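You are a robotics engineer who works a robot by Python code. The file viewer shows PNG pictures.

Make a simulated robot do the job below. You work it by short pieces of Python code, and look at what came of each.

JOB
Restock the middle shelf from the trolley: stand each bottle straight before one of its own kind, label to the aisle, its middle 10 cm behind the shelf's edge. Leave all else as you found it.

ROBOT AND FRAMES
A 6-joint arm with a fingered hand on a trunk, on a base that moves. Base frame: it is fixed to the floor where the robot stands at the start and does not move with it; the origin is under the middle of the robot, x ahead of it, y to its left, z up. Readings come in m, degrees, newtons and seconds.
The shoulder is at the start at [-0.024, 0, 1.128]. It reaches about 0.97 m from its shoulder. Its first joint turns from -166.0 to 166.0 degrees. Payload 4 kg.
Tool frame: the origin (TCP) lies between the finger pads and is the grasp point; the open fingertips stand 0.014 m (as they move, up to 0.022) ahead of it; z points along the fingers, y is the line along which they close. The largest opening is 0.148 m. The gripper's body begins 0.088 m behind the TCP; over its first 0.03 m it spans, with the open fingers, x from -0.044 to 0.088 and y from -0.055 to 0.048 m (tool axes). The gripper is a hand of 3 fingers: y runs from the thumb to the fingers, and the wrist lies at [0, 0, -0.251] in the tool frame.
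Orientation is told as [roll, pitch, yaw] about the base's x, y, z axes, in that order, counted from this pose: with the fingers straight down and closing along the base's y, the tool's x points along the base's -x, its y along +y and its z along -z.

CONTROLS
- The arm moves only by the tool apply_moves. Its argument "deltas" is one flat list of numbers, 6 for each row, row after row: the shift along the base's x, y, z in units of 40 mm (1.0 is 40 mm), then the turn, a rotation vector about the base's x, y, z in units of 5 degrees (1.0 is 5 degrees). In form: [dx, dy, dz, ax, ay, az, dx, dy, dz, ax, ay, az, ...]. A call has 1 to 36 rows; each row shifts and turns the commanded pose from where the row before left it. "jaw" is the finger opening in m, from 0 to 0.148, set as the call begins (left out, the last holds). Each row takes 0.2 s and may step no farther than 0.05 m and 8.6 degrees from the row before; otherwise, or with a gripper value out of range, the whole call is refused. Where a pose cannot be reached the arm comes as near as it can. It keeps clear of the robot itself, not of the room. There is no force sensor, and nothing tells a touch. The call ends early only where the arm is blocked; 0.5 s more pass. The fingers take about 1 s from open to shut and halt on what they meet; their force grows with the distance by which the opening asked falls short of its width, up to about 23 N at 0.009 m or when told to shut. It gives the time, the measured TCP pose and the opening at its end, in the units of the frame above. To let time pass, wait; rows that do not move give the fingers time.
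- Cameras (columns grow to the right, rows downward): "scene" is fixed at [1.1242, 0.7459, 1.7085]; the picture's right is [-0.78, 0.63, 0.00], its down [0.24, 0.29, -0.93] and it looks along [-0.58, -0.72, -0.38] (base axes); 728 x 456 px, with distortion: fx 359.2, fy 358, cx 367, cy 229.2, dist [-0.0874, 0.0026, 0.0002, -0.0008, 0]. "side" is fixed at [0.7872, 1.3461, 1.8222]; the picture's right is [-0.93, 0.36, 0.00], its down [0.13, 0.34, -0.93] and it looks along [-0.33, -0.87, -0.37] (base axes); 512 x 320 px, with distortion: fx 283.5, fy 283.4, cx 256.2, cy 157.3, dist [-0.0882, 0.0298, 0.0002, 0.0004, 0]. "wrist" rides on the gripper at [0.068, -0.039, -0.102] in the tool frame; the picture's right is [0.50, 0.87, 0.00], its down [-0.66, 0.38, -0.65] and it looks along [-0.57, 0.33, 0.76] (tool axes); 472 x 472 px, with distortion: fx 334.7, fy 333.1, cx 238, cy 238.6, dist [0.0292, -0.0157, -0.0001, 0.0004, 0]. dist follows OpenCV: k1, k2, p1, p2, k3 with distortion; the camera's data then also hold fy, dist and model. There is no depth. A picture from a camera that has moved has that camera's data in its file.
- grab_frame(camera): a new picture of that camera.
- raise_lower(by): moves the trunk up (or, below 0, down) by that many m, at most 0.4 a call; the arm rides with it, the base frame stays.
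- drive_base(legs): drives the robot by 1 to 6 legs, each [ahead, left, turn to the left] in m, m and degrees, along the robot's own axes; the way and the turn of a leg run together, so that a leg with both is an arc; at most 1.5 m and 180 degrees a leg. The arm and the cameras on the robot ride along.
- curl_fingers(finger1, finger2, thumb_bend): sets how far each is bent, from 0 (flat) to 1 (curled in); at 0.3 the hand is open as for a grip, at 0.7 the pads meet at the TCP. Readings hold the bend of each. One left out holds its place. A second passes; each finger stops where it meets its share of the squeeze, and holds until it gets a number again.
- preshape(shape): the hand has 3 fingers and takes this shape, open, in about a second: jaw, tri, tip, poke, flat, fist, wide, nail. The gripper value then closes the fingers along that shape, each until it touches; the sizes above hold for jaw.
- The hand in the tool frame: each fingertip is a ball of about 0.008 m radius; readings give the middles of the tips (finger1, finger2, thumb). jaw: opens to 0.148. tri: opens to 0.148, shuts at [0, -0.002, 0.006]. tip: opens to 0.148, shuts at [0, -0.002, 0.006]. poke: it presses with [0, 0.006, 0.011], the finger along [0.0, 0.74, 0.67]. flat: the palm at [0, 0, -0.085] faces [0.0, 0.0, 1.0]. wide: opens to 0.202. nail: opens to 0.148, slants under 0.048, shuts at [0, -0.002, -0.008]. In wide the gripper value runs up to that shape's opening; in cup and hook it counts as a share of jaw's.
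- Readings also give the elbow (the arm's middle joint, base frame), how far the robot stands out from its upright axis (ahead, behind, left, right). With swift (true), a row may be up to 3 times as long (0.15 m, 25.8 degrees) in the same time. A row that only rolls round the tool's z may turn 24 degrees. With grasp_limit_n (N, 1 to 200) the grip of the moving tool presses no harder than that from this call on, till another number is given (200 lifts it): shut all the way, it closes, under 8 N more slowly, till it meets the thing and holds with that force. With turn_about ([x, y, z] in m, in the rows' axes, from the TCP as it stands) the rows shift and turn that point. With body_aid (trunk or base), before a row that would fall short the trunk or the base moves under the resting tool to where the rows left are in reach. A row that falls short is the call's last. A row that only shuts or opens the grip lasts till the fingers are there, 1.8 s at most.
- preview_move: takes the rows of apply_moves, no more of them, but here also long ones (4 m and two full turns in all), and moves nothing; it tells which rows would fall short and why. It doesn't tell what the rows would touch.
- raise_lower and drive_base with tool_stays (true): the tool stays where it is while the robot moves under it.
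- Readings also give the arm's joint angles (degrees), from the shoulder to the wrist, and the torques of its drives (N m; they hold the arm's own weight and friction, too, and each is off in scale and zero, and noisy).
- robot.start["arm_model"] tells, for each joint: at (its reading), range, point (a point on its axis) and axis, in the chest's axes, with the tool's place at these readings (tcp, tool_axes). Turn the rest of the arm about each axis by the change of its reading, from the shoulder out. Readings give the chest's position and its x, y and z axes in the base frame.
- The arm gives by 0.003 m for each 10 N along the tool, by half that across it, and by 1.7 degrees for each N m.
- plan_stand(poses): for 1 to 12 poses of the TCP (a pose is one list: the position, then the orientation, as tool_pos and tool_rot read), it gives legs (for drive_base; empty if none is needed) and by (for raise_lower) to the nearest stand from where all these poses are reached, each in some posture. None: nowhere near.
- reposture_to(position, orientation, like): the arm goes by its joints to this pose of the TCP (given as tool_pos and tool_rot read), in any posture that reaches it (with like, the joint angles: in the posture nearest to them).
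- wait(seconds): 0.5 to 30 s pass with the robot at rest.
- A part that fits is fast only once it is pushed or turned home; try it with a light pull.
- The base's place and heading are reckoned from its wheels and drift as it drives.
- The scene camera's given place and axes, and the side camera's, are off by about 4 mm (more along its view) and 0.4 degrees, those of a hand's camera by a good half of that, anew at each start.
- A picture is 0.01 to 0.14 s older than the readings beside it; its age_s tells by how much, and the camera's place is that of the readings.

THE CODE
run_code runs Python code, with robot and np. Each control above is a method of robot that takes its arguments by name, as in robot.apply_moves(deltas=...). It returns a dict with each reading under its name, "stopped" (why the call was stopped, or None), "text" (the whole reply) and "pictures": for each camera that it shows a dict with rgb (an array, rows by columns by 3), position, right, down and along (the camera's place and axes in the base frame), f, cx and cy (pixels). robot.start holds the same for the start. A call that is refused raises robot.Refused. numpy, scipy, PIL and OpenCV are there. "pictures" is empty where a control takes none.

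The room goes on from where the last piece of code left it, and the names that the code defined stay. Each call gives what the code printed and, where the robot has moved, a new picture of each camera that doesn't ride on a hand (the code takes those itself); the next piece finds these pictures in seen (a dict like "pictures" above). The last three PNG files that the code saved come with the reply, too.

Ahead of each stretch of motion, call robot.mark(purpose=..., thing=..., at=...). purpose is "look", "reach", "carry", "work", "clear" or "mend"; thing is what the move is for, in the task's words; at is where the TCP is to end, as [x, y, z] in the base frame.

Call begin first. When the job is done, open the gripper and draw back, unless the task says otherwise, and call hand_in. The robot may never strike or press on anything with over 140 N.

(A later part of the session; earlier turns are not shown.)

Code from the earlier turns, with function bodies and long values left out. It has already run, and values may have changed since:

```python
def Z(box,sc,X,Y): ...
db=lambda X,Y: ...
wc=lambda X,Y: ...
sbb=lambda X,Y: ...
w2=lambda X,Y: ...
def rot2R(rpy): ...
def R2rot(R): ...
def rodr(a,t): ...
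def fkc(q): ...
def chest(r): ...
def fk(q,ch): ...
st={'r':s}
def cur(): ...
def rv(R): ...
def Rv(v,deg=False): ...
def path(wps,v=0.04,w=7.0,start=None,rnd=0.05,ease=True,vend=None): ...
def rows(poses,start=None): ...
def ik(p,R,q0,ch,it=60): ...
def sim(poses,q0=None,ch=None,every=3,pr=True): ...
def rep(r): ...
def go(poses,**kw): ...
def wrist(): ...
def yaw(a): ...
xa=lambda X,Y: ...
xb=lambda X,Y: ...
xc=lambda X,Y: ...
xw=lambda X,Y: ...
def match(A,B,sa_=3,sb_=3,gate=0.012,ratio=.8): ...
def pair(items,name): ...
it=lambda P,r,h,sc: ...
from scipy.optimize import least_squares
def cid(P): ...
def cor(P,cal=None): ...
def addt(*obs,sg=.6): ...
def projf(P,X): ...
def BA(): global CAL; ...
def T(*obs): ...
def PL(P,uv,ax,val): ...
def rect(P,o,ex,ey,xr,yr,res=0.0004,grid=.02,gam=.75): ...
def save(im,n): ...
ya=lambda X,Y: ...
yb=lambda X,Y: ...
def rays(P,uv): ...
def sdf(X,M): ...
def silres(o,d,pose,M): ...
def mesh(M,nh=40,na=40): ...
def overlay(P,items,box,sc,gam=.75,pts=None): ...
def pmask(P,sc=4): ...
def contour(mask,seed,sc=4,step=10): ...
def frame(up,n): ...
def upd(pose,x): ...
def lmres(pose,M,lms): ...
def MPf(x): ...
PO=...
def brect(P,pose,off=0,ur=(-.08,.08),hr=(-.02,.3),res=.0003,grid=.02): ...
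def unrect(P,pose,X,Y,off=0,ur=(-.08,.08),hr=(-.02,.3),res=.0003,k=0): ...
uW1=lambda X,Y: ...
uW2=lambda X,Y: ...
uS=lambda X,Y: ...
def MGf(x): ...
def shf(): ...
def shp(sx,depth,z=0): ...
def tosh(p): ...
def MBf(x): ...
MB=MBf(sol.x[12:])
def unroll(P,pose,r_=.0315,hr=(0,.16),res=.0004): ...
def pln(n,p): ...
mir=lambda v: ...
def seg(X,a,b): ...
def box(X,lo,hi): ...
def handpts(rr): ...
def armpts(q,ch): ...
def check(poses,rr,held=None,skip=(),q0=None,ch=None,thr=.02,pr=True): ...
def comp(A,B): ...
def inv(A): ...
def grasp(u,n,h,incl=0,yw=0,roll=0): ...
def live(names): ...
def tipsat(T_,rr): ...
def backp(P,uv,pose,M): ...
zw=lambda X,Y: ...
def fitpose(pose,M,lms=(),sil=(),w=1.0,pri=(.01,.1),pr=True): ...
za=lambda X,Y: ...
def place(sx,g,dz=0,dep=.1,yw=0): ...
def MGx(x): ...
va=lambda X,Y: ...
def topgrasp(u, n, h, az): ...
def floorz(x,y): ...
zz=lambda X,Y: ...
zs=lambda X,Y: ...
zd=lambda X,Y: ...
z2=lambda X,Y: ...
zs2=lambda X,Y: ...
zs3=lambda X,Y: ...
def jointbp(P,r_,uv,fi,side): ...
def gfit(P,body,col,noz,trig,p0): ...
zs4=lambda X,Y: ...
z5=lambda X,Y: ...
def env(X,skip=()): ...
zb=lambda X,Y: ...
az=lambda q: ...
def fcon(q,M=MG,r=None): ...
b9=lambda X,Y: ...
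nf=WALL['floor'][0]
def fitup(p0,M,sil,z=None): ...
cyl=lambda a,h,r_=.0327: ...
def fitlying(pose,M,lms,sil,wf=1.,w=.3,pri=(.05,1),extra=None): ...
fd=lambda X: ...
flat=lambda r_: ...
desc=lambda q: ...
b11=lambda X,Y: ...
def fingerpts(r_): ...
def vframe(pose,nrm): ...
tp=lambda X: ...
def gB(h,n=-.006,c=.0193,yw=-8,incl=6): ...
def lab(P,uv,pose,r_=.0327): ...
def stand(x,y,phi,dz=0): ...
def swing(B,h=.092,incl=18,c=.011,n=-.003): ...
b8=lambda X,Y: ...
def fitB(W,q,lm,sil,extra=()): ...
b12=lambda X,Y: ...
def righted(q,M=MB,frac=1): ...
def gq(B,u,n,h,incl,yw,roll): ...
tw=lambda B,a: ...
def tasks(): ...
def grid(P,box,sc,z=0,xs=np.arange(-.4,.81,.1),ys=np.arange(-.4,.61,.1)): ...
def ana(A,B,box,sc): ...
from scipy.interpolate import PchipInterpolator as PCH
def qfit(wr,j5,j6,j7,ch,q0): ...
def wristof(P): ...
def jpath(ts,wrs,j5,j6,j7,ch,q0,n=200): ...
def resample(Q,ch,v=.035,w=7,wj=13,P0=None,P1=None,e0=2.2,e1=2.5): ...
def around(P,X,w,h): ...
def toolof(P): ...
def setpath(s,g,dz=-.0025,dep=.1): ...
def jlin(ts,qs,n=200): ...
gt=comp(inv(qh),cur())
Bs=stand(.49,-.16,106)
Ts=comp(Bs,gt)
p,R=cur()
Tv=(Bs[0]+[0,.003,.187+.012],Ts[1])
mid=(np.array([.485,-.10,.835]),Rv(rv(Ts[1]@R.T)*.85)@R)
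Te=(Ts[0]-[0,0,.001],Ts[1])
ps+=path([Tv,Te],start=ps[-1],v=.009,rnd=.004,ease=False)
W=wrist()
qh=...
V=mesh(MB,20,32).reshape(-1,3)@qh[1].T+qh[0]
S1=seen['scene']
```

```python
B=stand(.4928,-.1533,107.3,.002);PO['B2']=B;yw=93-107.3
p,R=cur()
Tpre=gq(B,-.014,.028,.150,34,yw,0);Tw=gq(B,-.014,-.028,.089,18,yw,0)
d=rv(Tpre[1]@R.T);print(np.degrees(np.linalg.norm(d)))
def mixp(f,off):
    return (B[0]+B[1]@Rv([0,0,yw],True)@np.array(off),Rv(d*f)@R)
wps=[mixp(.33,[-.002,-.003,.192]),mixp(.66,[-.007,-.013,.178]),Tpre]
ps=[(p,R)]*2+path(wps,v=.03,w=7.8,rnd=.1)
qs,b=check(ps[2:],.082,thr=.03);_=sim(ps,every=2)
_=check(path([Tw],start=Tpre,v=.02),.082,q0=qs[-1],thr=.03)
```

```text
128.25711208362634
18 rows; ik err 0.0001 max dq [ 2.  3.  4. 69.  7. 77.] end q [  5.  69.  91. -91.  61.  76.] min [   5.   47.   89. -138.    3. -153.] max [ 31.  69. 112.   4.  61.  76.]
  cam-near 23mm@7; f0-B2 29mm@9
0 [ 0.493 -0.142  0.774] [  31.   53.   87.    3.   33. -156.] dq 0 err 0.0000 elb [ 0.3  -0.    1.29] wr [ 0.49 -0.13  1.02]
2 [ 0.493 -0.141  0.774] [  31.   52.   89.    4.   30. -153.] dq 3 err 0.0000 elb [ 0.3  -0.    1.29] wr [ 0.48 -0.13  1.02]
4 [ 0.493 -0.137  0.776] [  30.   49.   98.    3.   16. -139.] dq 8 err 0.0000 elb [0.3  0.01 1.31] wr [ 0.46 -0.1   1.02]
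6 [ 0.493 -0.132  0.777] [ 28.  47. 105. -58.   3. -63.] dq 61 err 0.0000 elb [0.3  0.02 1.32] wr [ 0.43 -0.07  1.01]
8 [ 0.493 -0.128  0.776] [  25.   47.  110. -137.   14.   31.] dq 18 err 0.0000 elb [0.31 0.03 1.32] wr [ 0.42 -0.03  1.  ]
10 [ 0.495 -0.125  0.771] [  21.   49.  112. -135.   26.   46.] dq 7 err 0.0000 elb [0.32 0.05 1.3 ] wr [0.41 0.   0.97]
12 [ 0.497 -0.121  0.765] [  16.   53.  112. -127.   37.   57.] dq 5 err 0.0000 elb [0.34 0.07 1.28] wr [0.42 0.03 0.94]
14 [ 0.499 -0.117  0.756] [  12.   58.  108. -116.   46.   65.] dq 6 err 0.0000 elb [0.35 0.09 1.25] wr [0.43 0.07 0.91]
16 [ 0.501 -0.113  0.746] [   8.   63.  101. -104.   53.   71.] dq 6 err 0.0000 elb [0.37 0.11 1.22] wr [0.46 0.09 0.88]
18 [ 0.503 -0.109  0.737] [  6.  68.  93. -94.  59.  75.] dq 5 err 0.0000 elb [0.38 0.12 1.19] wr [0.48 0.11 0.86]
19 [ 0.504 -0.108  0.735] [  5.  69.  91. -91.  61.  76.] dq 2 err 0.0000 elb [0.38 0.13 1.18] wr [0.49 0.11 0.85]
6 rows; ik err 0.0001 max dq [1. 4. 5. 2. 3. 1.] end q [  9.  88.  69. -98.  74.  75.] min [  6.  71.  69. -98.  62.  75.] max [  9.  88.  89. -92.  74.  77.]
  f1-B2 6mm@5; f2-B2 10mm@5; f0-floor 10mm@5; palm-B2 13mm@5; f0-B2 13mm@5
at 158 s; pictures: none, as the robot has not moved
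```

```python
ch=chest(st['r']);q0=np.array(st['r']['joint angles'],float);qpre=qs[-1]
def tfit(p,j5,j6,j7,ch,q0):
    def mk(x):q=np.array(q0,float);q[[0,1,3]]=x;q[4:]=j5,j6,j7;return q
    so=least_squares(lambda x:fk(mk(x),ch)[0]-p,np.array(q0)[[0,1,3]]);return mk(so.x)
def tpath(ts,tp,j5,j6,j7,ch,q0,n=120):
    f=[PCH(ts,np.array(a,float)) for a in(tp,j5,j6,j7)];Q=[];q=q0
    for t in np.linspace(ts[0],ts[-1],n):q=tfit(f[0](t),f[1](t),f[2](t),f[3](t),ch,q);Q.append(q)
    return np.array(Q)
Q=tpath([0,.33,.66,1],[p,wps[0][0],wps[1][0],Tpre[0]],[q0[4],-40,-80,qpre[4]],[q0[5],27,35,qpre[5]],[q0[6],-62,25,qpre[6]],ch,q0)
ps,qo=resample(Q,ch,v=.03,w=8,wj=17,P0=(p,R),P1=Tpre)
qs,b=check(ps,.082,thr=.03);_=sim(ps,every=2)
print(robot.preview_move(deltas=rows(ps))['text'])
```

```text
19 rows; ik err 0.0001 max dq [ 2.  3.  2.  8.  6. 16.] end q [  5.  69.  91. -91.  61.  76.] min [   5.   50.   87.  -91.   27. -149.] max [30. 69. 99.  1. 61. 76.]
  
0 [ 0.493 -0.141  0.775] [  30.   52.   87.    1.   32. -149.] dq 6 err 0.0000 elb [0.31 0.   1.29] wr [ 0.49 -0.12  1.02]
2 [ 0.493 -0.137  0.778] [  27.   51.   90.  -12.   29. -122.] dq 14 err 0.0000 elb [0.31 0.02 1.3 ] wr [ 0.5  -0.09  1.02]
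4 [ 0.492 -0.133  0.779] [ 24.  50.  93. -26.  28. -92.] dq 15 err 0.0000 elb [0.31 0.03 1.3 ] wr [ 0.5  -0.07  1.02]
6 [ 0.492 -0.129  0.779] [ 22.  50.  95. -40.  27. -63.] dq 15 err 0.0000 elb [0.32 0.04 1.3 ] wr [ 0.5  -0.04  1.01]
8 [ 0.493 -0.126  0.777] [ 19.  51.  97. -55.  28. -32.] dq 16 err 0.0000 elb [0.33 0.06 1.3 ] wr [ 0.5  -0.01  1.  ]
10 [ 0.495 -0.124  0.771] [ 17.  52.  98. -70.  31.  -1.] dq 15 err 0.0000 elb [0.33 0.07 1.29] wr [0.49 0.01 0.98]
12 [ 0.497 -0.12   0.764] [ 14.  54.  99. -80.  35.  26.] dq 12 err 0.0000 elb [0.34 0.08 1.27] wr [0.49 0.03 0.96]
14 [ 0.499 -0.116  0.755] [ 11.  58.  98. -86.  42.  48.] dq 11 err 0.0000 elb [0.35 0.09 1.25] wr [0.49 0.06 0.93]
16 [ 0.502 -0.112  0.743] [  8.  64.  94. -90.  53.  67.] dq 9 err 0.0000 elb [0.37 0.11 1.21] wr [0.49 0.09 0.89]
18 [ 0.504 -0.108  0.735] [  5.  69.  91. -91.  61.  76.] dq 3 err 0.0000 elb [0.38 0.13 1.18] wr [0.49 0.11 0.85]
every row is in reach
fingertips at the last pose, as now bent (base frame): [[0.514, -0.102, 0.716], [0.515, -0.119, 0.747], [0.49, -0.115, 0.729]]
at 158 s; pictures: scene, side
```

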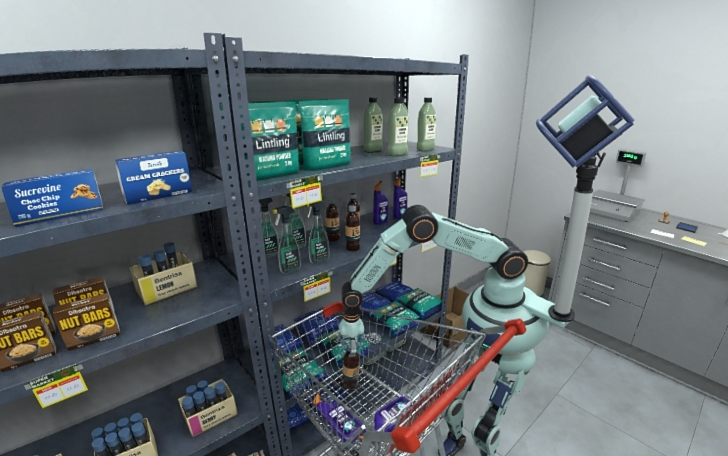

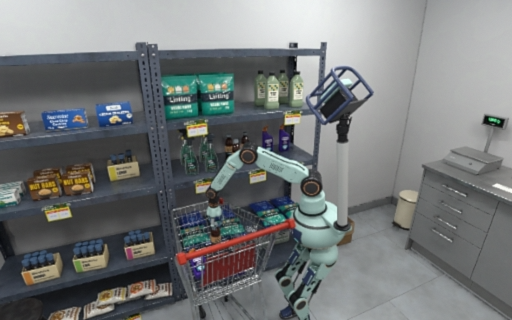

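```python
robot.mark(purpose='reach',thing='brown floor cleaner bottle',at=Tw[0].round(3).tolist())
go([(p,R)]*2+ps,jaw=.148)
W=wrist();save(overlay(W,live(['B2']),(0,0,472,472),2.5),'a.png')
S1=robot.grab_frame(camera='scene')['pictures']['scene'];save(overlay(S1,live(['B2']),around(S1,B[0]+[0,0,.1],45,45),10),'b.png')
```

```text
{'stopped': None, 'clock': 163.6, 'tool_pos': [0.5029, -0.1064, 0.7312], 'tool_rot': [1.5, -62.2, -88.2], 'finger_gap': 0.1465, 'bend': [0.3, 0.3, 0.31], 'joint angles': [5.2, 69.0, 0.0, 90.9, -91.6, 60.3, 76.4]}
err [-0.0006  0.002  -0.0033] [ 0.12 -0.35  0.04]
at 164 s; pictures: scene, side, a.png, b.png
```

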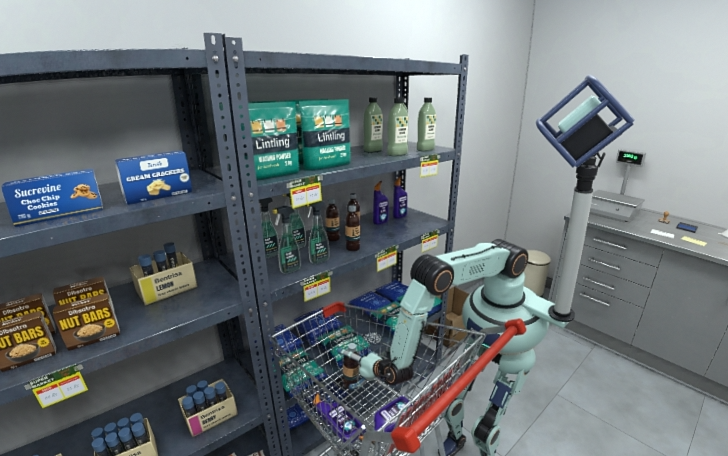

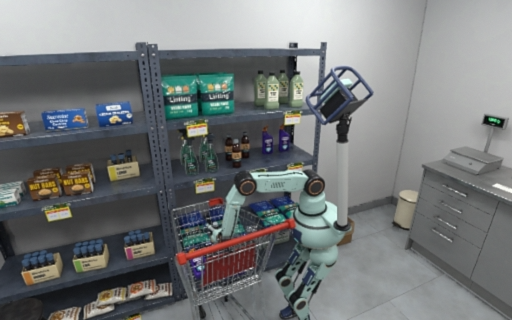

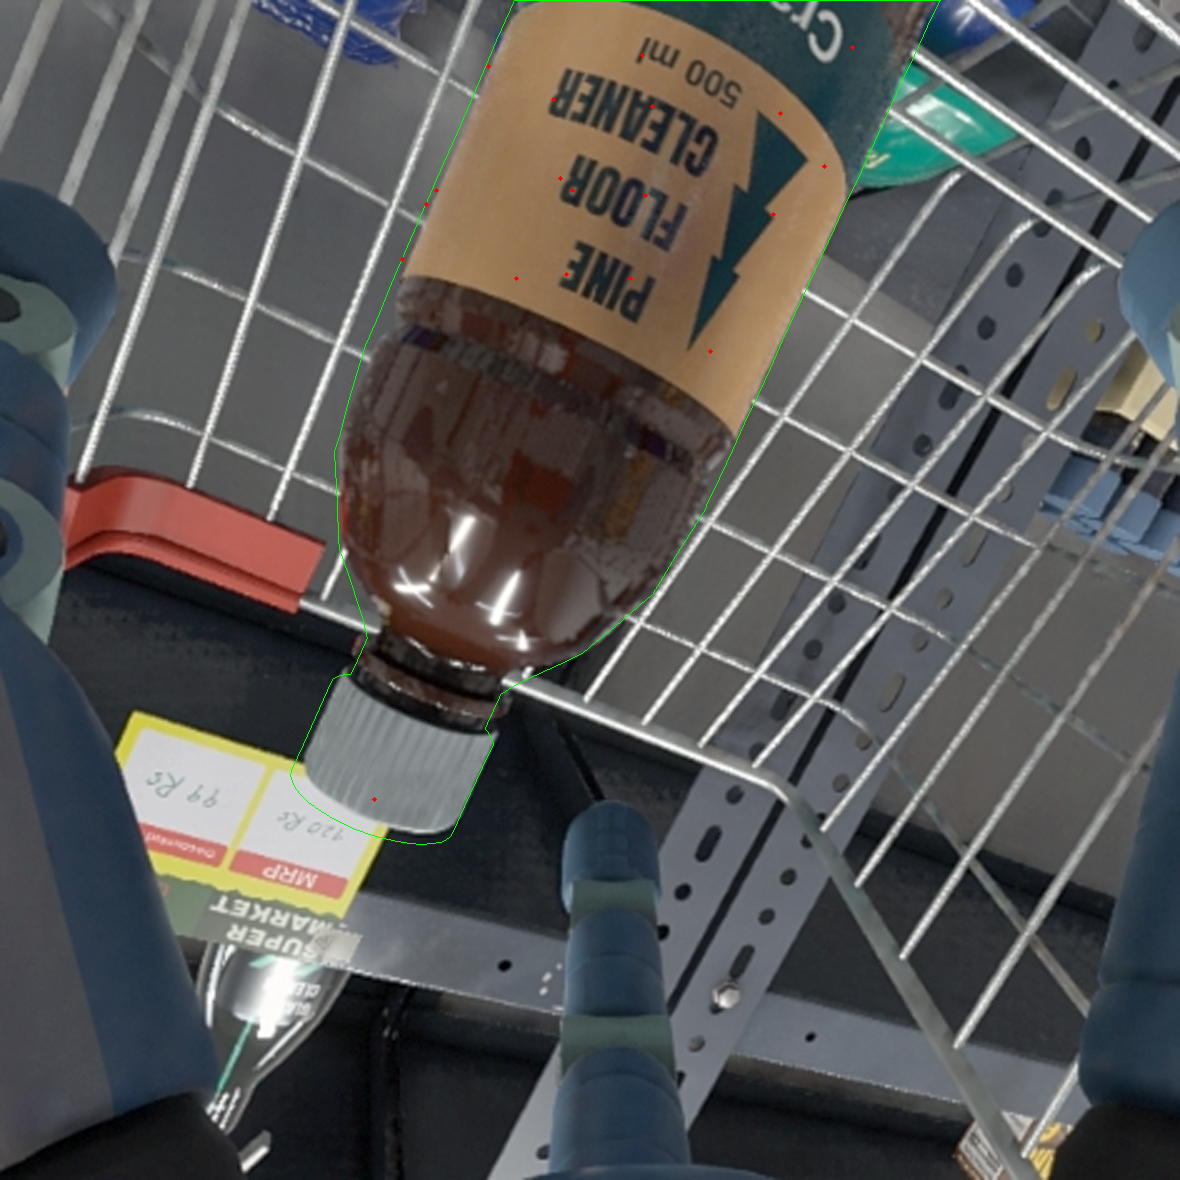

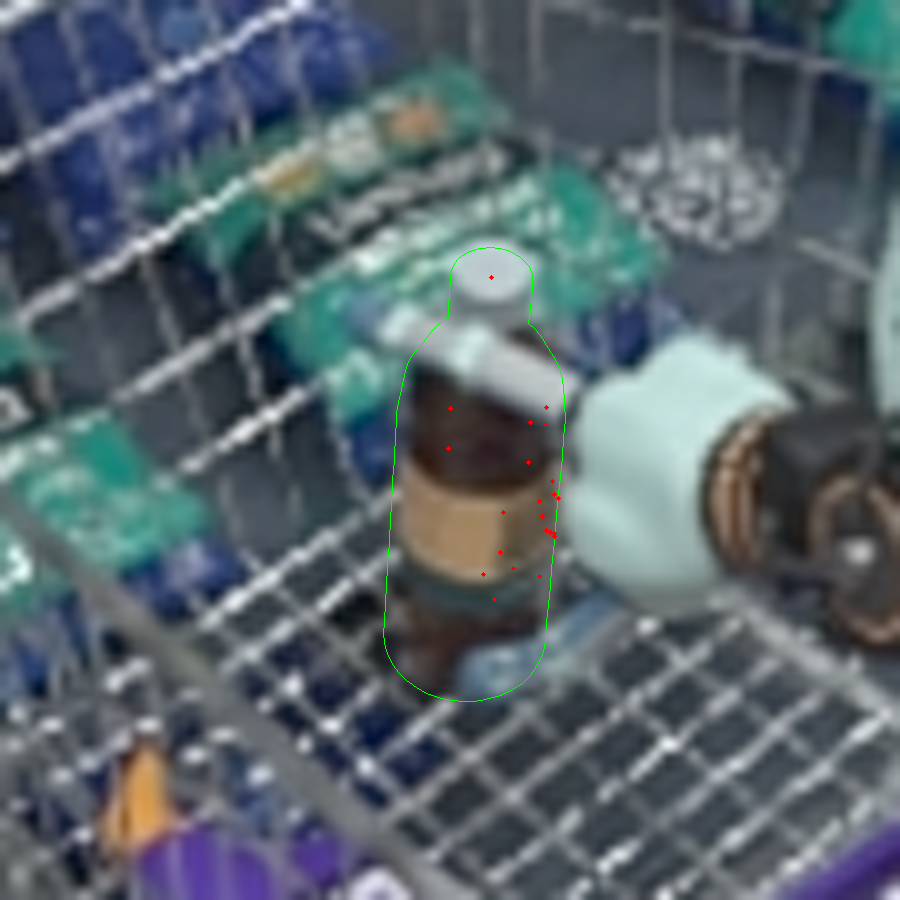

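```python
q=fitB(W,B,{'tip':(691,349),'tl':(807,159),'tr':(758,110),'C':(822,42)},[(512,15),(470,110),(402,275),(355,400),(340,480),(345,560),(342,678),(305,765),(497,738),(452,825),(640,605),(700,505),(735,430),(800,295),(850,185),(915,45)]);print(az(q))
B=stand(q[0][0],q[0][1],az(q),.002);print(B[0]);PO['B2']=B;yw=93-az(q)
Tw=gq(B,-.014,-.028,.089,18,yw,0)
ps=path([Tw],v=.02,vend=4)
qs,b=check(ps,.082,thr=.03)
assert min(v[0] for v in b.values())>.003
go(ps)
rep(robot.curl_fingers(finger1=.8,finger2=.8,thumb_bend=.8));print(st['r']['fingertips'],st['r']['joint torques'])
W=wrist();save(overlay(W,live(['B2']),(0,0,472,472),2.5),'a.png')
```

```text
shift [-0. -0. -0.] turn [-0. -0.  0.] rms 0.37
base [ 0.4922 -0.1542  0.5889] up [0.001 0.091 0.996] u [-0.916 -0.399  0.037] n [-0.401  0.912 -0.083]
113.7
[ 0.4922 -0.1542  0.5885]
7 rows; ik err 0.0001 max dq [1. 4. 4. 1. 3. 1.] end q [  9.  88.  70. -99.  74.  75.] min [  5.  71.  70. -99.  62.  75.] max [  9.  88.  89. -92.  74.  77.]
  f1-B2 6mm@6; f2-B2 10mm@6; f0-floor 10mm@6; palm-B2 13mm@6; f0-B2 13mm@5
{'stopped': None, 'clock': 165.4, 'tool_pos': [0.5059, -0.1731, 0.6824], 'tool_rot': [1.0, -78.5, -88.3], 'finger_gap': 0.1465, 'bend': [0.3, 0.3, 0.31], 'joint angles': [9.4, 88.0, 0.0, 69.4, -98.3, 74.6, 75.0]}
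err [-0.0007 -0.0016  0.0023] [-0.2   0.13 -0.44]
{'stopped': None, 'clock': 166.7, 'tool_pos': [0.5058, -0.1729, 0.6823], 'tool_rot': [0.4, -78.5, -87.2], 'finger_gap': 0.0561, 'bend': [0.5, 0.51, 0.62], 'joint angles': [9.4, 87.9, 0.0, 69.6, -98.4, 74.5, 75.0]}
[[0.0357, 0.0252, 0.0113], [-0.0349, 0.0239, 0.0096], [-0.0001, -0.0361, 0.012]] [0.39, -22.18, -0.41, -3.66, -0.44, 1.03, 0.12]
at 167 s; pictures: scene, side, a.png
```

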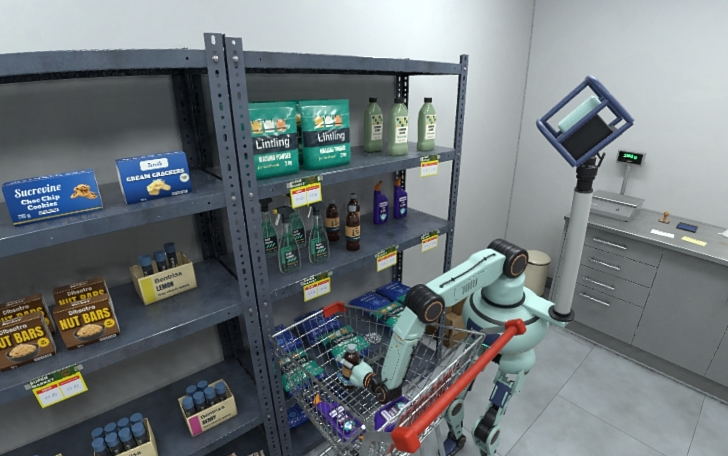

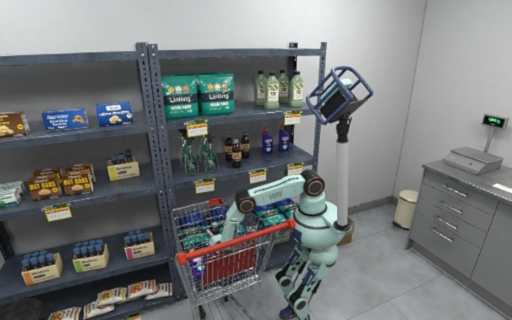

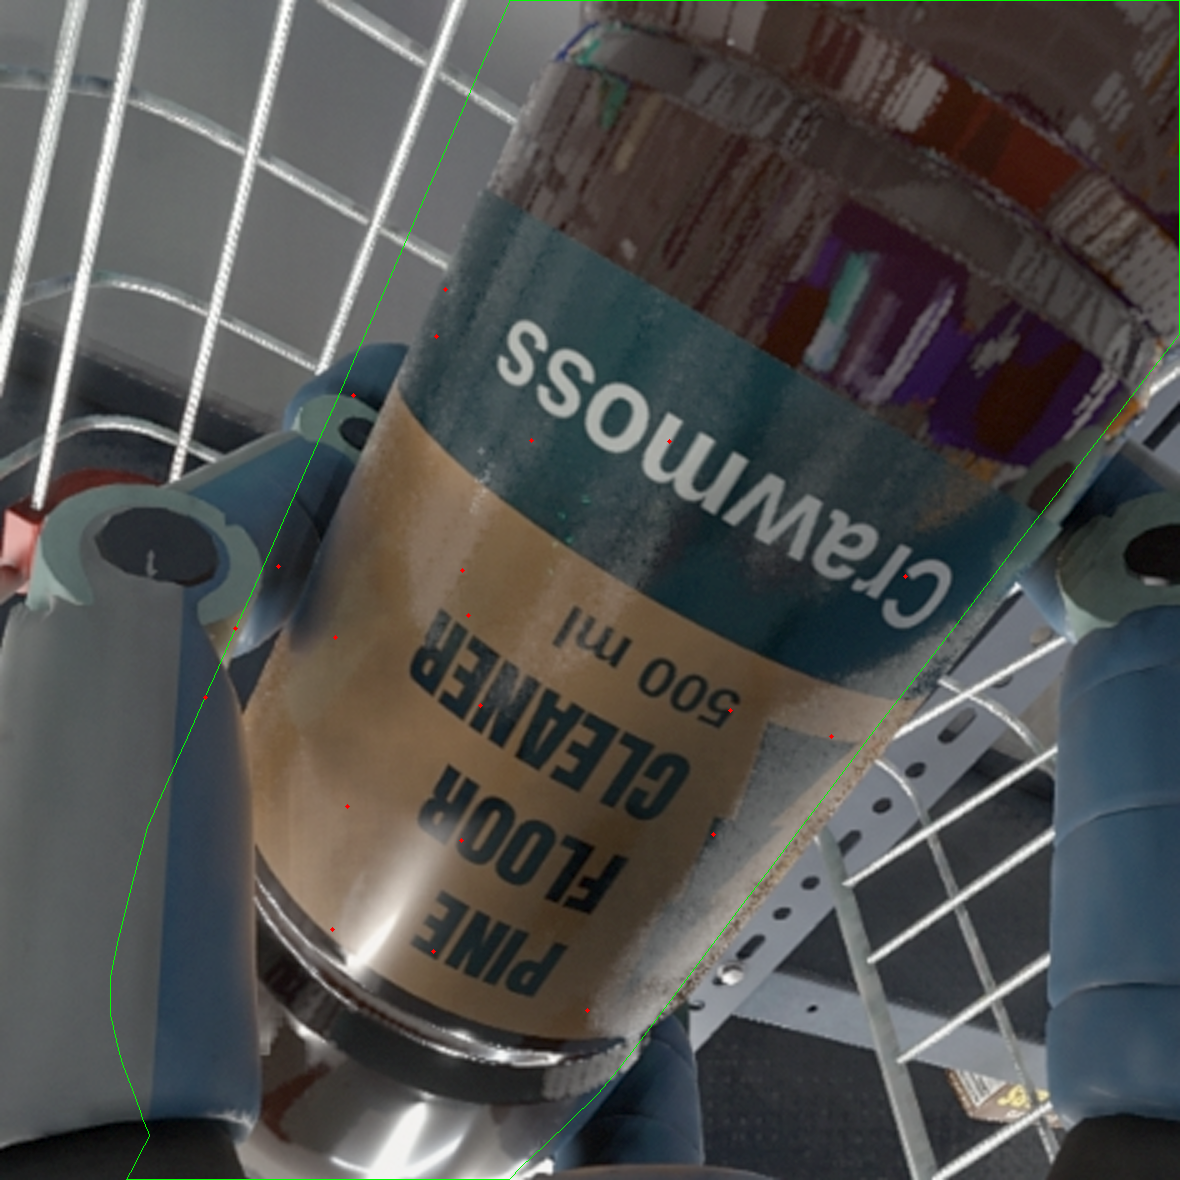

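```python
W_g=W;p,R=cur()
robot.mark(purpose='carry',thing='brown floor cleaner bottle',at=place(.107,comp(inv(B),(p,R)))[0].round(3).tolist())
go(path([(p+[-.003,.006,.06],R)],v=.025));print(st['r']['fingertips'],st['r']['joint torques'])
W=wrist();save(np.hstack([overlay(W_g,[],(0,0,472,472),1.5),overlay(W,[],(0,0,472,472),1.5)]),'b.png');save(overlay(W,[],(0,0,472,472),2.5,gam=.6),'a.png')
```

```text
{'stopped': None, 'clock': 168.1, 'tool_pos': [0.5034, -0.1665, 0.7411], 'tool_rot': [0.2, -78.7, -87.1], 'finger_gap': 0.0569, 'bend': [0.5, 0.56, 0.62], 'joint angles': [8.9, 78.1, 0.0, 81.3, -98.5, 75.0, 76.9]}
err [ 0.0006  0.0004 -0.0012] [-0.2   0.03 -0.1 ]
[[0.035, 0.0256, 0.0097], [-0.03, 0.0162, 0.0056], [0.0004, -0.0368, 0.0121]] [0.52, -24.93, -0.48, -3.54, -0.51, 2.06, -0.02]
at 168 s; pictures: scene, side, b.png, a.png
```

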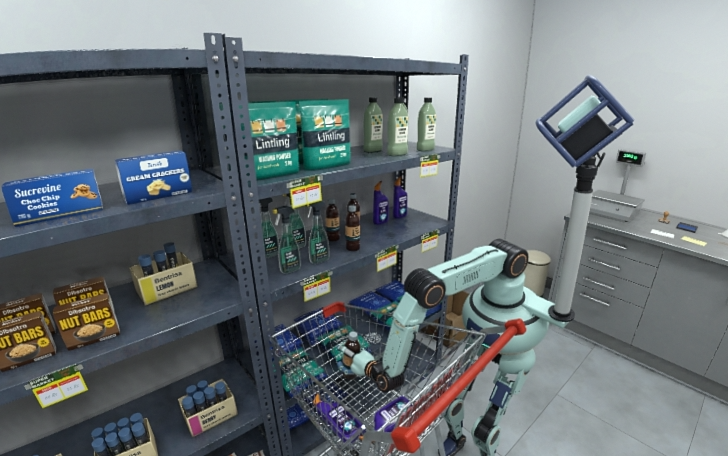

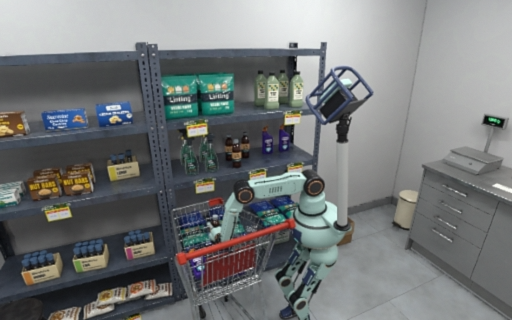

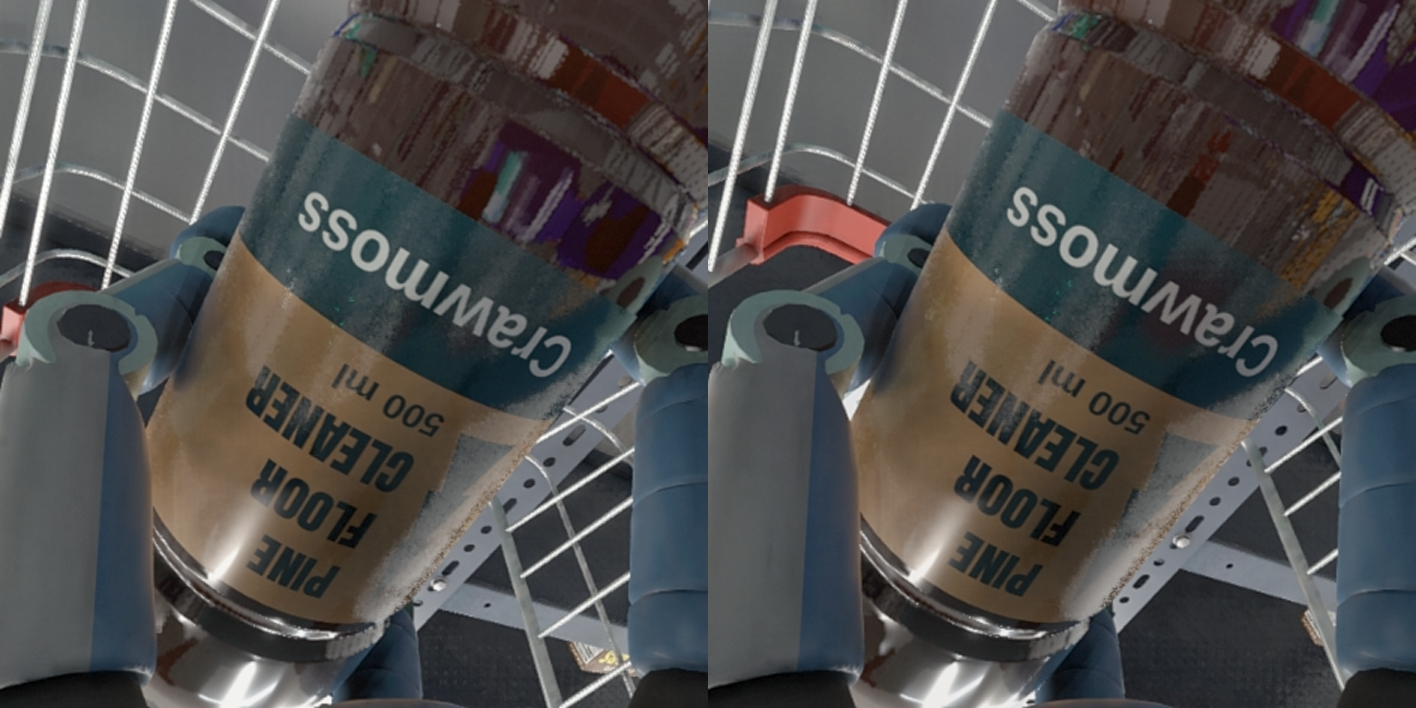

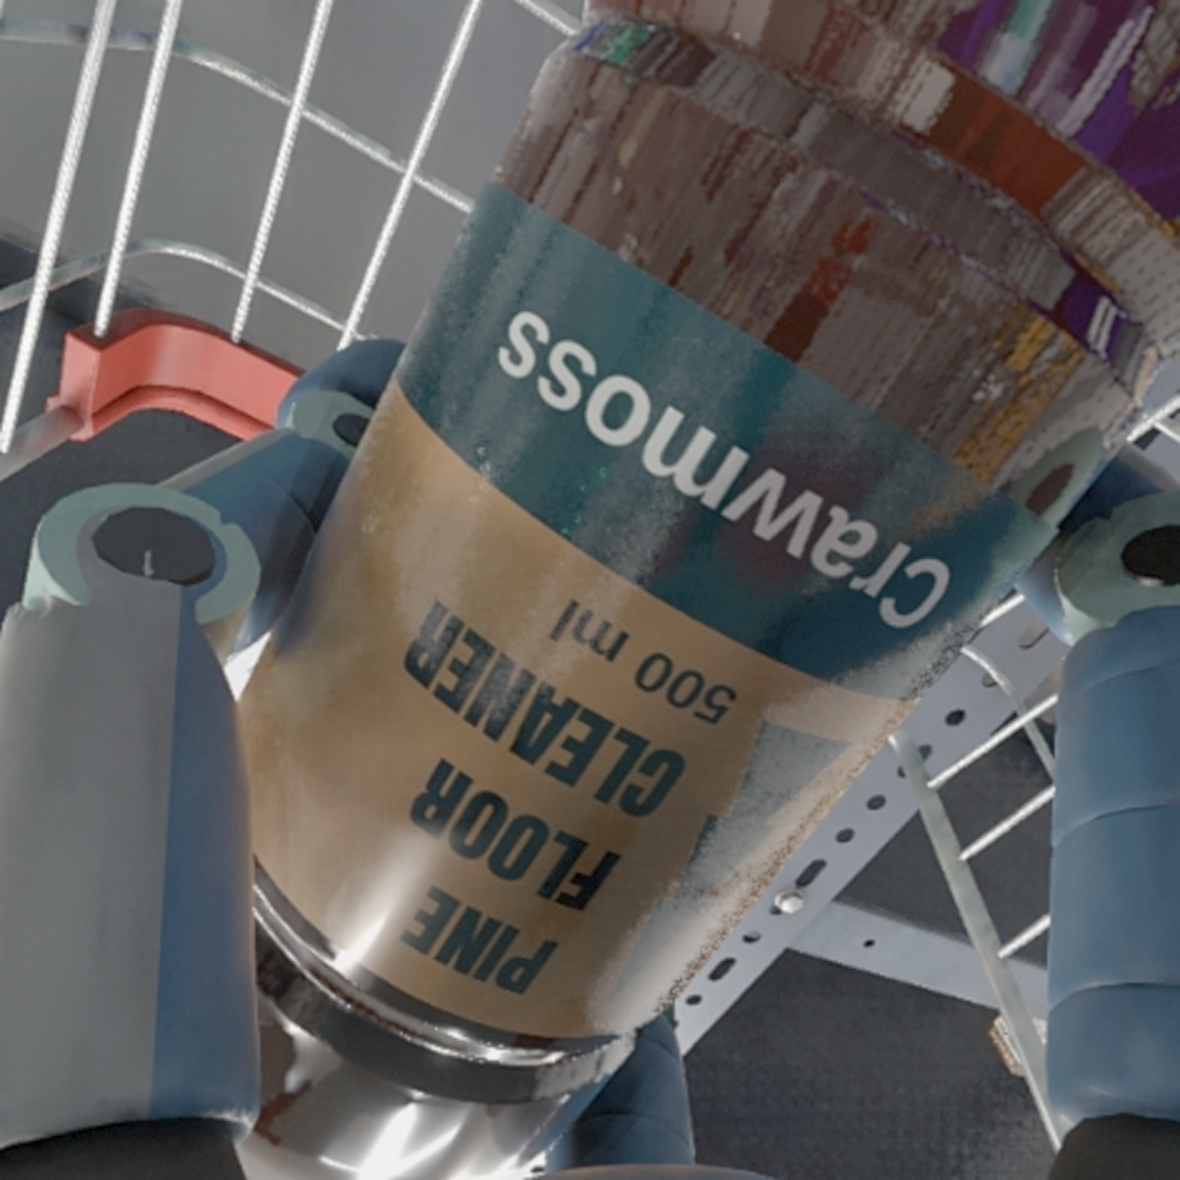

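```python
q0_=comp(cur(),inv(comp(inv(B),(p,R))))
sil=[(530,95),(487,185),(445,280),(398,380),(345,480),(290,610),(1140,415),(1055,528),(975,635),(915,705),(840,805),(760,905),(690,990)]
qh=fitB(W,q0_,{'C':(915,592),'s2':(527,342),'cR':(428,655),'fR':(440,795),'pE':(432,920),'tr':(760,718)},sil);print(az(qh))
S1=seen['scene'];bx=around(S1,qh[0]+[0,0,.1],45,45);print(bx)
save(overlay(S1,[(qh,MB)],bx,10),'b.png');save(overlay(W,[(qh,MB)],(0,0,472,472),2.5,gam=.6),'a.png')
g=comp(inv(qh),cur());print(g[0],g[1].round(3));fcon(qh,MB)
```

```text
shift [ 0. -0.  0.] turn [-0. -0. -0.] rms 0.94
base [ 0.4944 -0.1497  0.6466] up [-0.009  0.095  0.995] u [-0.945 -0.325  0.023] n [-0.326  0.941 -0.093]
109.1
(303, 308, 393, 398)
[-0.001   0.0275  0.0924] [[-0.076 -0.962  0.264]
 [-0.279  0.274  0.92 ]
 [-0.957 -0.003 -0.289]]
f0 [ 0.028  0.016 -0.085] [-0.041 -0.054  0.09 ] 0.026
f0 [ 0.033  0.019 -0.077] [-0.042 -0.047  0.083] 0.0217
f0 [ 0.038  0.022 -0.069] [-0.043 -0.041  0.076] 0.0178
f0 [ 0.043  0.025 -0.062] [-0.044 -0.034  0.069] 0.0145
f0 [ 0.048  0.028 -0.054] [-0.046 -0.028  0.062] 0.0117
f0 [ 0.053  0.031 -0.046] [-0.047 -0.021  0.054] 0.0097
f0 [ 0.051  0.029 -0.035] [-0.042 -0.011  0.054] 0.0019
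f0 [ 0.048  0.028 -0.025] [-0.038 -0.001  0.054] -0.0041
f0 [ 0.045  0.026 -0.014] [-0.033  0.009  0.053] -0.0075
f0 [ 0.041  0.024 -0.003] [-0.028  0.019  0.054] -0.0077
f0 [0.038 0.022 0.007] [-0.023  0.029  0.054] -0.0044
f1 [-0.028  0.016 -0.085] [-0.037 -0.039  0.143] 0.0129
f1 [-0.032  0.019 -0.077] [-0.037 -0.029  0.146] 0.007
f1 [-0.037  0.021 -0.069] [-0.037 -0.02   0.148] 0.0023
f1 [-0.041  0.024 -0.062] [-0.037 -0.011  0.15 ] -0.0009
f1 [-0.046  0.027 -0.054] [-0.037 -0.002  0.152] -0.0014
f1 [-0.051  0.029 -0.046] [-0.037  0.007  0.154] 0.0004
f1 [-0.047  0.027 -0.035] [-0.033  0.015  0.147] -0.0038
f1 [-0.043  0.025 -0.025] [-0.028  0.023  0.14 ] -0.0043
f1 [-0.039  0.022 -0.014] [-0.023  0.032  0.133] -0.0025
f1 [-0.034  0.02  -0.003] [-0.018  0.039  0.126] 0.0015
f1 [-0.03   0.017  0.007] [-0.013  0.047  0.119] 0.007
f2 [ 0.    -0.032 -0.085] [ 0.007 -0.059  0.117] 0.0182
f2 [ 0.    -0.037 -0.077] [ 0.015 -0.054  0.115] 0.0141
f2 [ 0.    -0.043 -0.069] [ 0.022 -0.048  0.113] 0.0112
f2 [ 0.    -0.048 -0.062] [ 0.029 -0.042  0.11 ] 0.0099
f2 [ 0.    -0.054 -0.054] [ 0.037 -0.037  0.108] 0.0102
f2 [ 0.    -0.059 -0.046] [ 0.044 -0.031  0.106] 0.0122
f2 [ 0.    -0.055 -0.035] [ 0.043 -0.02   0.103] 0.0055
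f2 [ 0.    -0.051 -0.025] [ 0.041 -0.009  0.1  ] 0.0008
f2 [ 0.    -0.047 -0.014] [0.04  0.002 0.097] -0.0015
f2 [ 0.    -0.042 -0.003] [0.038 0.013 0.094] -0.0014
f2 [ 0.    -0.037  0.007] [0.036 0.024 0.091] 0.0017
palm [-0.018  0.031 -0.1  ] [-0.056 -0.051  0.138] 0.0297
palm [-0.031  0.018 -0.1  ] [-0.042 -0.051  0.151] 0.0221
palm [-0.036  0.    -0.1  ] [-0.025 -0.054  0.156] 0.0179
palm [-0.031 -0.018 -0.1  ] [-0.008 -0.061  0.151] 0.0173
palm [-0.018 -0.031 -0.1  ] [ 0.004 -0.068  0.139] 0.0223
palm [-0.    -0.036 -0.1  ] [ 0.007 -0.074  0.121] 0.028
palm [ 0.   0.  -0.1] [-0.027 -0.064  0.121] 0.0223
at 168 s; pictures: b.png, a.png
```

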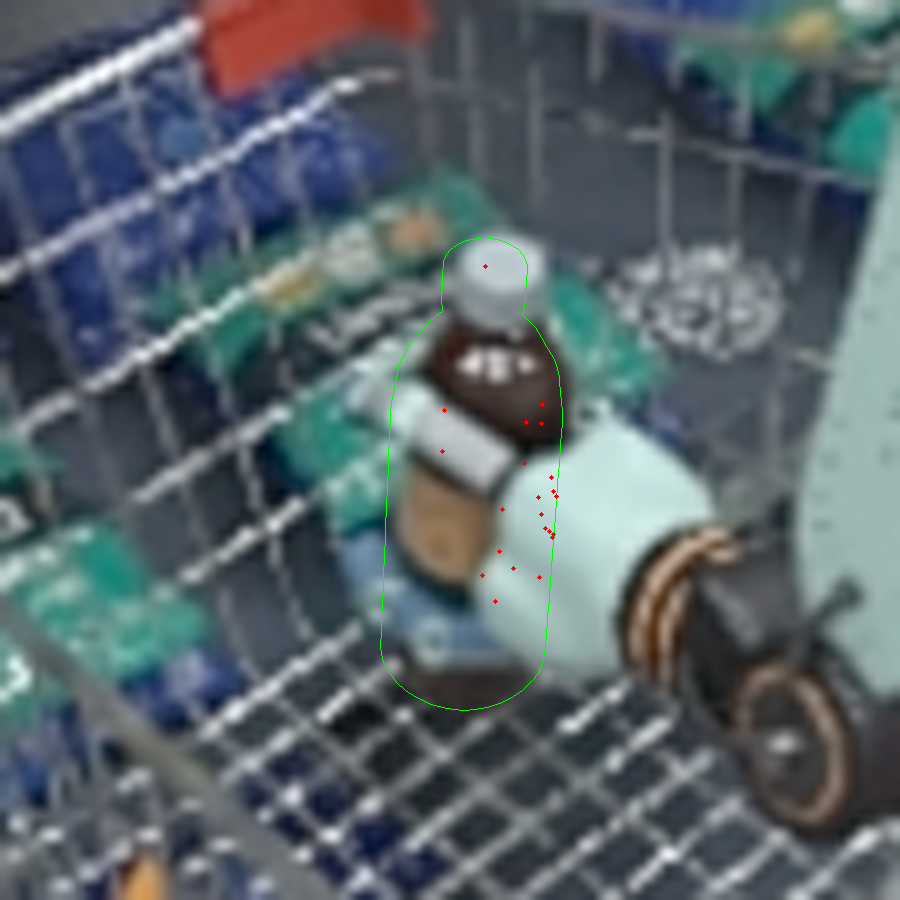

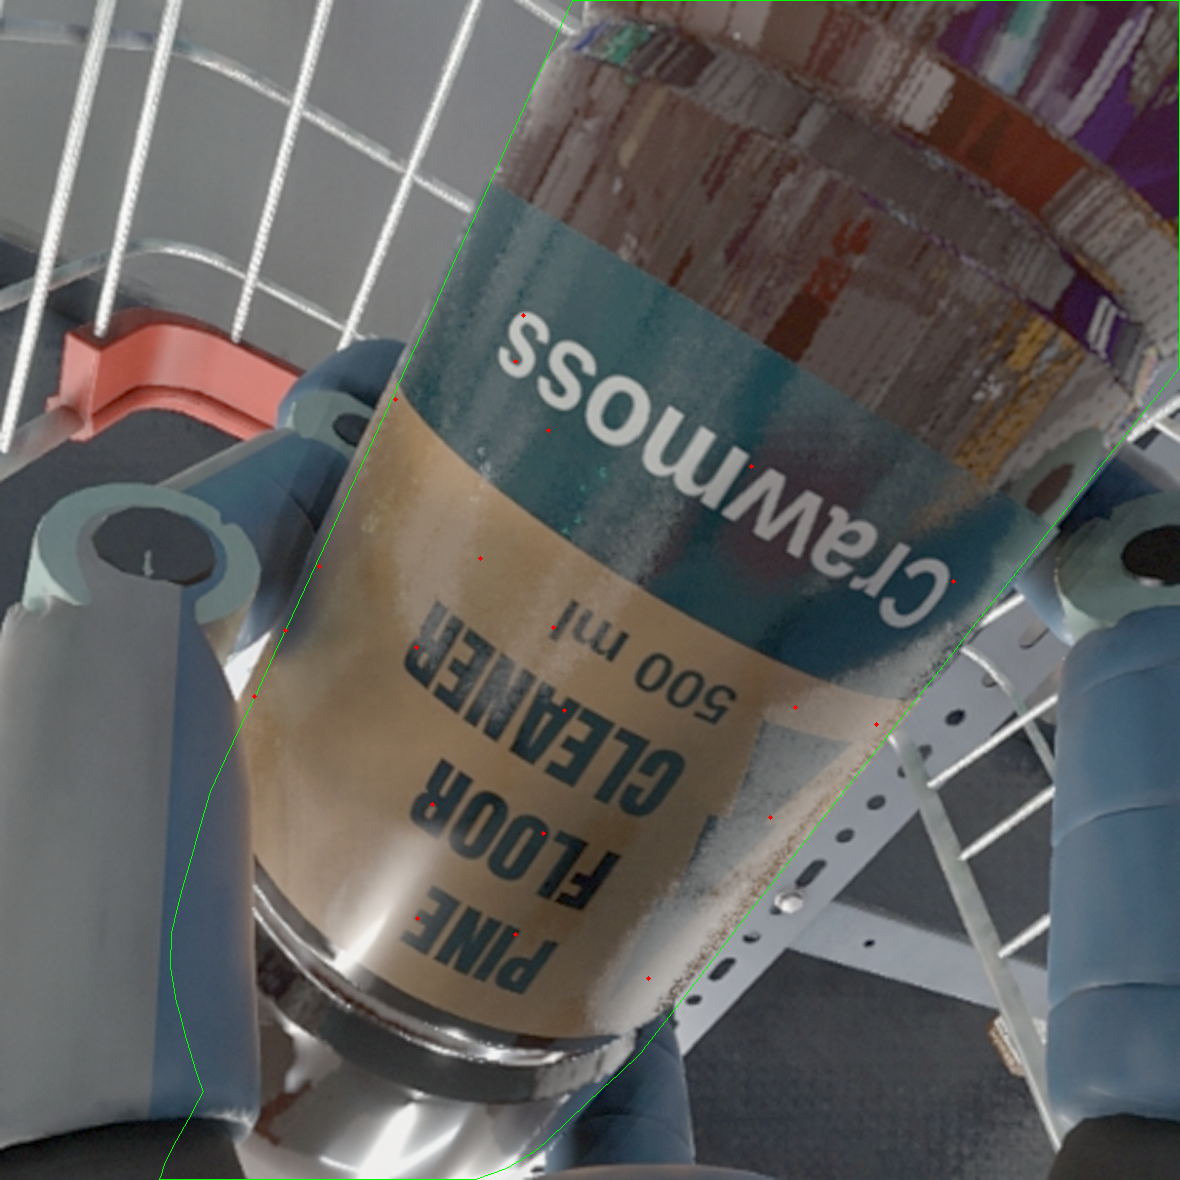

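```python
qh=fitB(W,qh,{'C':(915,592),'s2':(527,342),'cR':(428,655),'fR':(440,795),'pE':(432,920),'tr':(760,718)},sil,extra=[('top',S1,Z(bx[:2],10,495,265))]);print(az(qh))
g=comp(inv(qh),cur());print(g[0],g[1].round(3))
p,R=cur();s=.106
Pin=place(s,g,.018,.03);Pa=place(s+.03,g,.03,-.07)
d=rv(Pin[1]@R.T);print(np.degrees(d).round(1))
wps=[(np.array([.485,-.16,.93]),Rv(d*.2)@R),(np.array([.40,-.19,1.09]),Rv(d*.5)@R),(np.array([.25,-.26,1.135]),Rv(d*.85)@R),Pa,Pin]
ps=path(wps,v=.036,rnd=.07,vend=4)
qs,b=check(ps,.04,held=('B2',inv(g)),thr=.05);_=sim(ps,every=3)
print(robot.preview_move(deltas=rows(ps))['text'])
```

```text
shift [ 0. -0.  0.] turn [-0. -0. -0.] rms 0.91
base [ 0.4957 -0.151   0.6473] up [-0.028  0.112  0.993] u [-0.947 -0.32   0.01 ] n [-0.319  0.941 -0.115]
108.7
[-0.0014  0.0279  0.0912] [[-0.063 -0.963  0.261]
 [-0.3    0.268  0.915]
 [-0.952 -0.021 -0.306]]
[  6.6   0.6 -16.7]
24 rows; ik err 0.0000 max dq [6. 5. 5. 6. 3. 3.] end q [  67.   18.  125. -129.   43.   67.] min [   9.    7.   84. -129.   43.   58.] max [ 67.  76. 137. -91.  75.  77.]
  held-shelf 18mm@23; held-tag 24mm@23
0 [ 0.502 -0.166  0.757] [  9.  76.  84. -98.  75.  77.] dq 3 err 0.0000 elb [0.38 0.1  1.13] wr [0.49 0.08 0.81]
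3 [ 0.492 -0.162  0.859] [  9.  60.  97. -96.  75.  75.] dq 5 err 0.0000 elb [0.36 0.11 1.23] wr [0.49 0.08 0.91]
6 [ 0.467 -0.167  0.96 ] [ 10.  45. 108. -93.  74.  69.] dq 5 err 0.0000 elb [0.32 0.11 1.33] wr [0.47 0.08 1.02]
9 [ 0.418 -0.184  1.052] [ 13.  29. 117. -91.  72.  62.] dq 5 err 0.0000 elb [0.25 0.11 1.41] wr [0.44 0.06 1.11]
12 [ 0.339 -0.219  1.108] [ 21.  17. 126. -92.  68.  58.] dq 4 err 0.0000 elb [0.18 0.11 1.45] wr [0.37 0.02 1.18]
15 [ 0.247 -0.264  1.13 ] [ 35.   9. 134. -99.  60.  58.] dq 5 err 0.0000 elb [0.13 0.11 1.48] wr [ 0.29 -0.03  1.2 ]
18 [ 0.16  -0.322  1.13 ] [  52.    8.  137. -114.   51.   63.] dq 6 err 0.0000 elb [0.11 0.09 1.48] wr [ 0.21 -0.09  1.21]
21 [ 0.116 -0.406  1.121] [  65.   16.  129. -127.   45.   67.] dq 3 err 0.0000 elb [0.11 0.04 1.47] wr [ 0.17 -0.17  1.2 ]
23 [ 0.109 -0.432  1.118] [  67.   18.  125. -129.   43.   67.] dq 1 err 0.0000 elb [0.11 0.02 1.46] wr [ 0.17 -0.2   1.19]
every row is in reach
fingertips at the last pose, as now bent (base frame): [[0.134, -0.437, 1.082], [0.122, -0.452, 1.144], [0.071, -0.435, 1.115]]
at 168 s; pictures: scene, side
```

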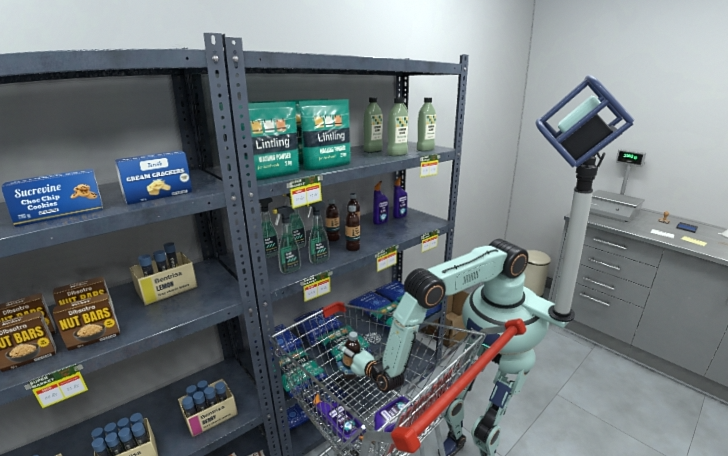

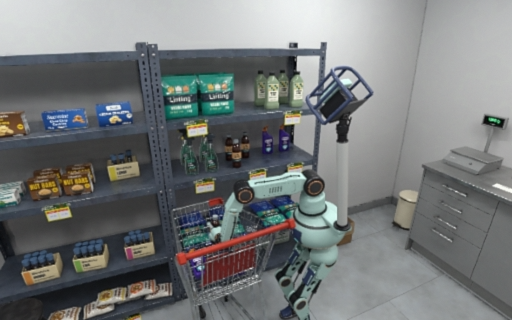

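```python
Pin=place(s,g,.016,.078);wps[-1]=Pin
ps=path(wps,v=.036,rnd=.07,vend=4)
qs,b=check(ps,.04,held=('B2',inv(g)),thr=.03)
W_l=W
go(ps);print(st['r']['fingertips'],st['r']['joint torques'])
W=wrist();qh=comp(cur(),inv(g));print(tosh(qh[0]));desc(qh)
S1=robot.grab_frame(camera='scene')['pictures']['scene'];S2=robot.grab_frame(camera='side')['pictures']['side']
it=[(qh,MB)]+live(['B1','b1','b2'])
bx=around(S1,qh[0]+[0.05,-.05,.1],45,45);bx2=around(S2,qh[0]+[0.05,-.05,.1],30,30)
save(np.hstack([overlay(S1,[(a,{k:v for k,v in m.items() if k!='L'}) for a,m in it],bx,10),overlay(S2,[(a,{k:v for k,v in m.items() if k!='L'}) for a,m in it],bx2,15)]),'b.png');save(overlay(W,it,(0,0,472,472),2.5,gam=.6),'a.png')
```

```text
25 rows; ik err 0.0000 max dq [6. 5. 5. 6. 3. 3.] end q [  70.   24.  117. -129.   40.   65.] min [   9.    7.   84. -129.   40.   58.] max [ 70.  76. 137. -91.  75.  77.]
  held-shelf 16mm@24; held-tag 27mm@21
{'stopped': None, 'clock': 173.5, 'tool_pos': [0.1108, -0.4808, 1.1156], 'tool_rot': [-4.3, -71.7, -99.6], 'finger_gap': 0.0562, 'bend': [0.5, 0.56, 0.62], 'joint angles': [69.5, 23.7, 0.0, 116.3, -127.9, 39.4, 63.7]}
err [-0.0002 -0.0012 -0.0006] [ 0.45  0.04 -0.15]
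[[0.035, 0.0256, 0.0097], [-0.029, 0.0147, 0.0072], [0.0004, -0.0368, 0.0121]] [2.33, -19.47, -0.33, -7.82, -0.66, 1.97, 0.04]
[0.1057 0.0785 0.0156]
base [ 0.1084 -0.4523  1.0246] up [ 0.001 -0.008  1.   ] u [-0.999 -0.032  0.   ] n [-0.032  0.999  0.008]
at 174 s; pictures: scene, side, b.png, a.png
```

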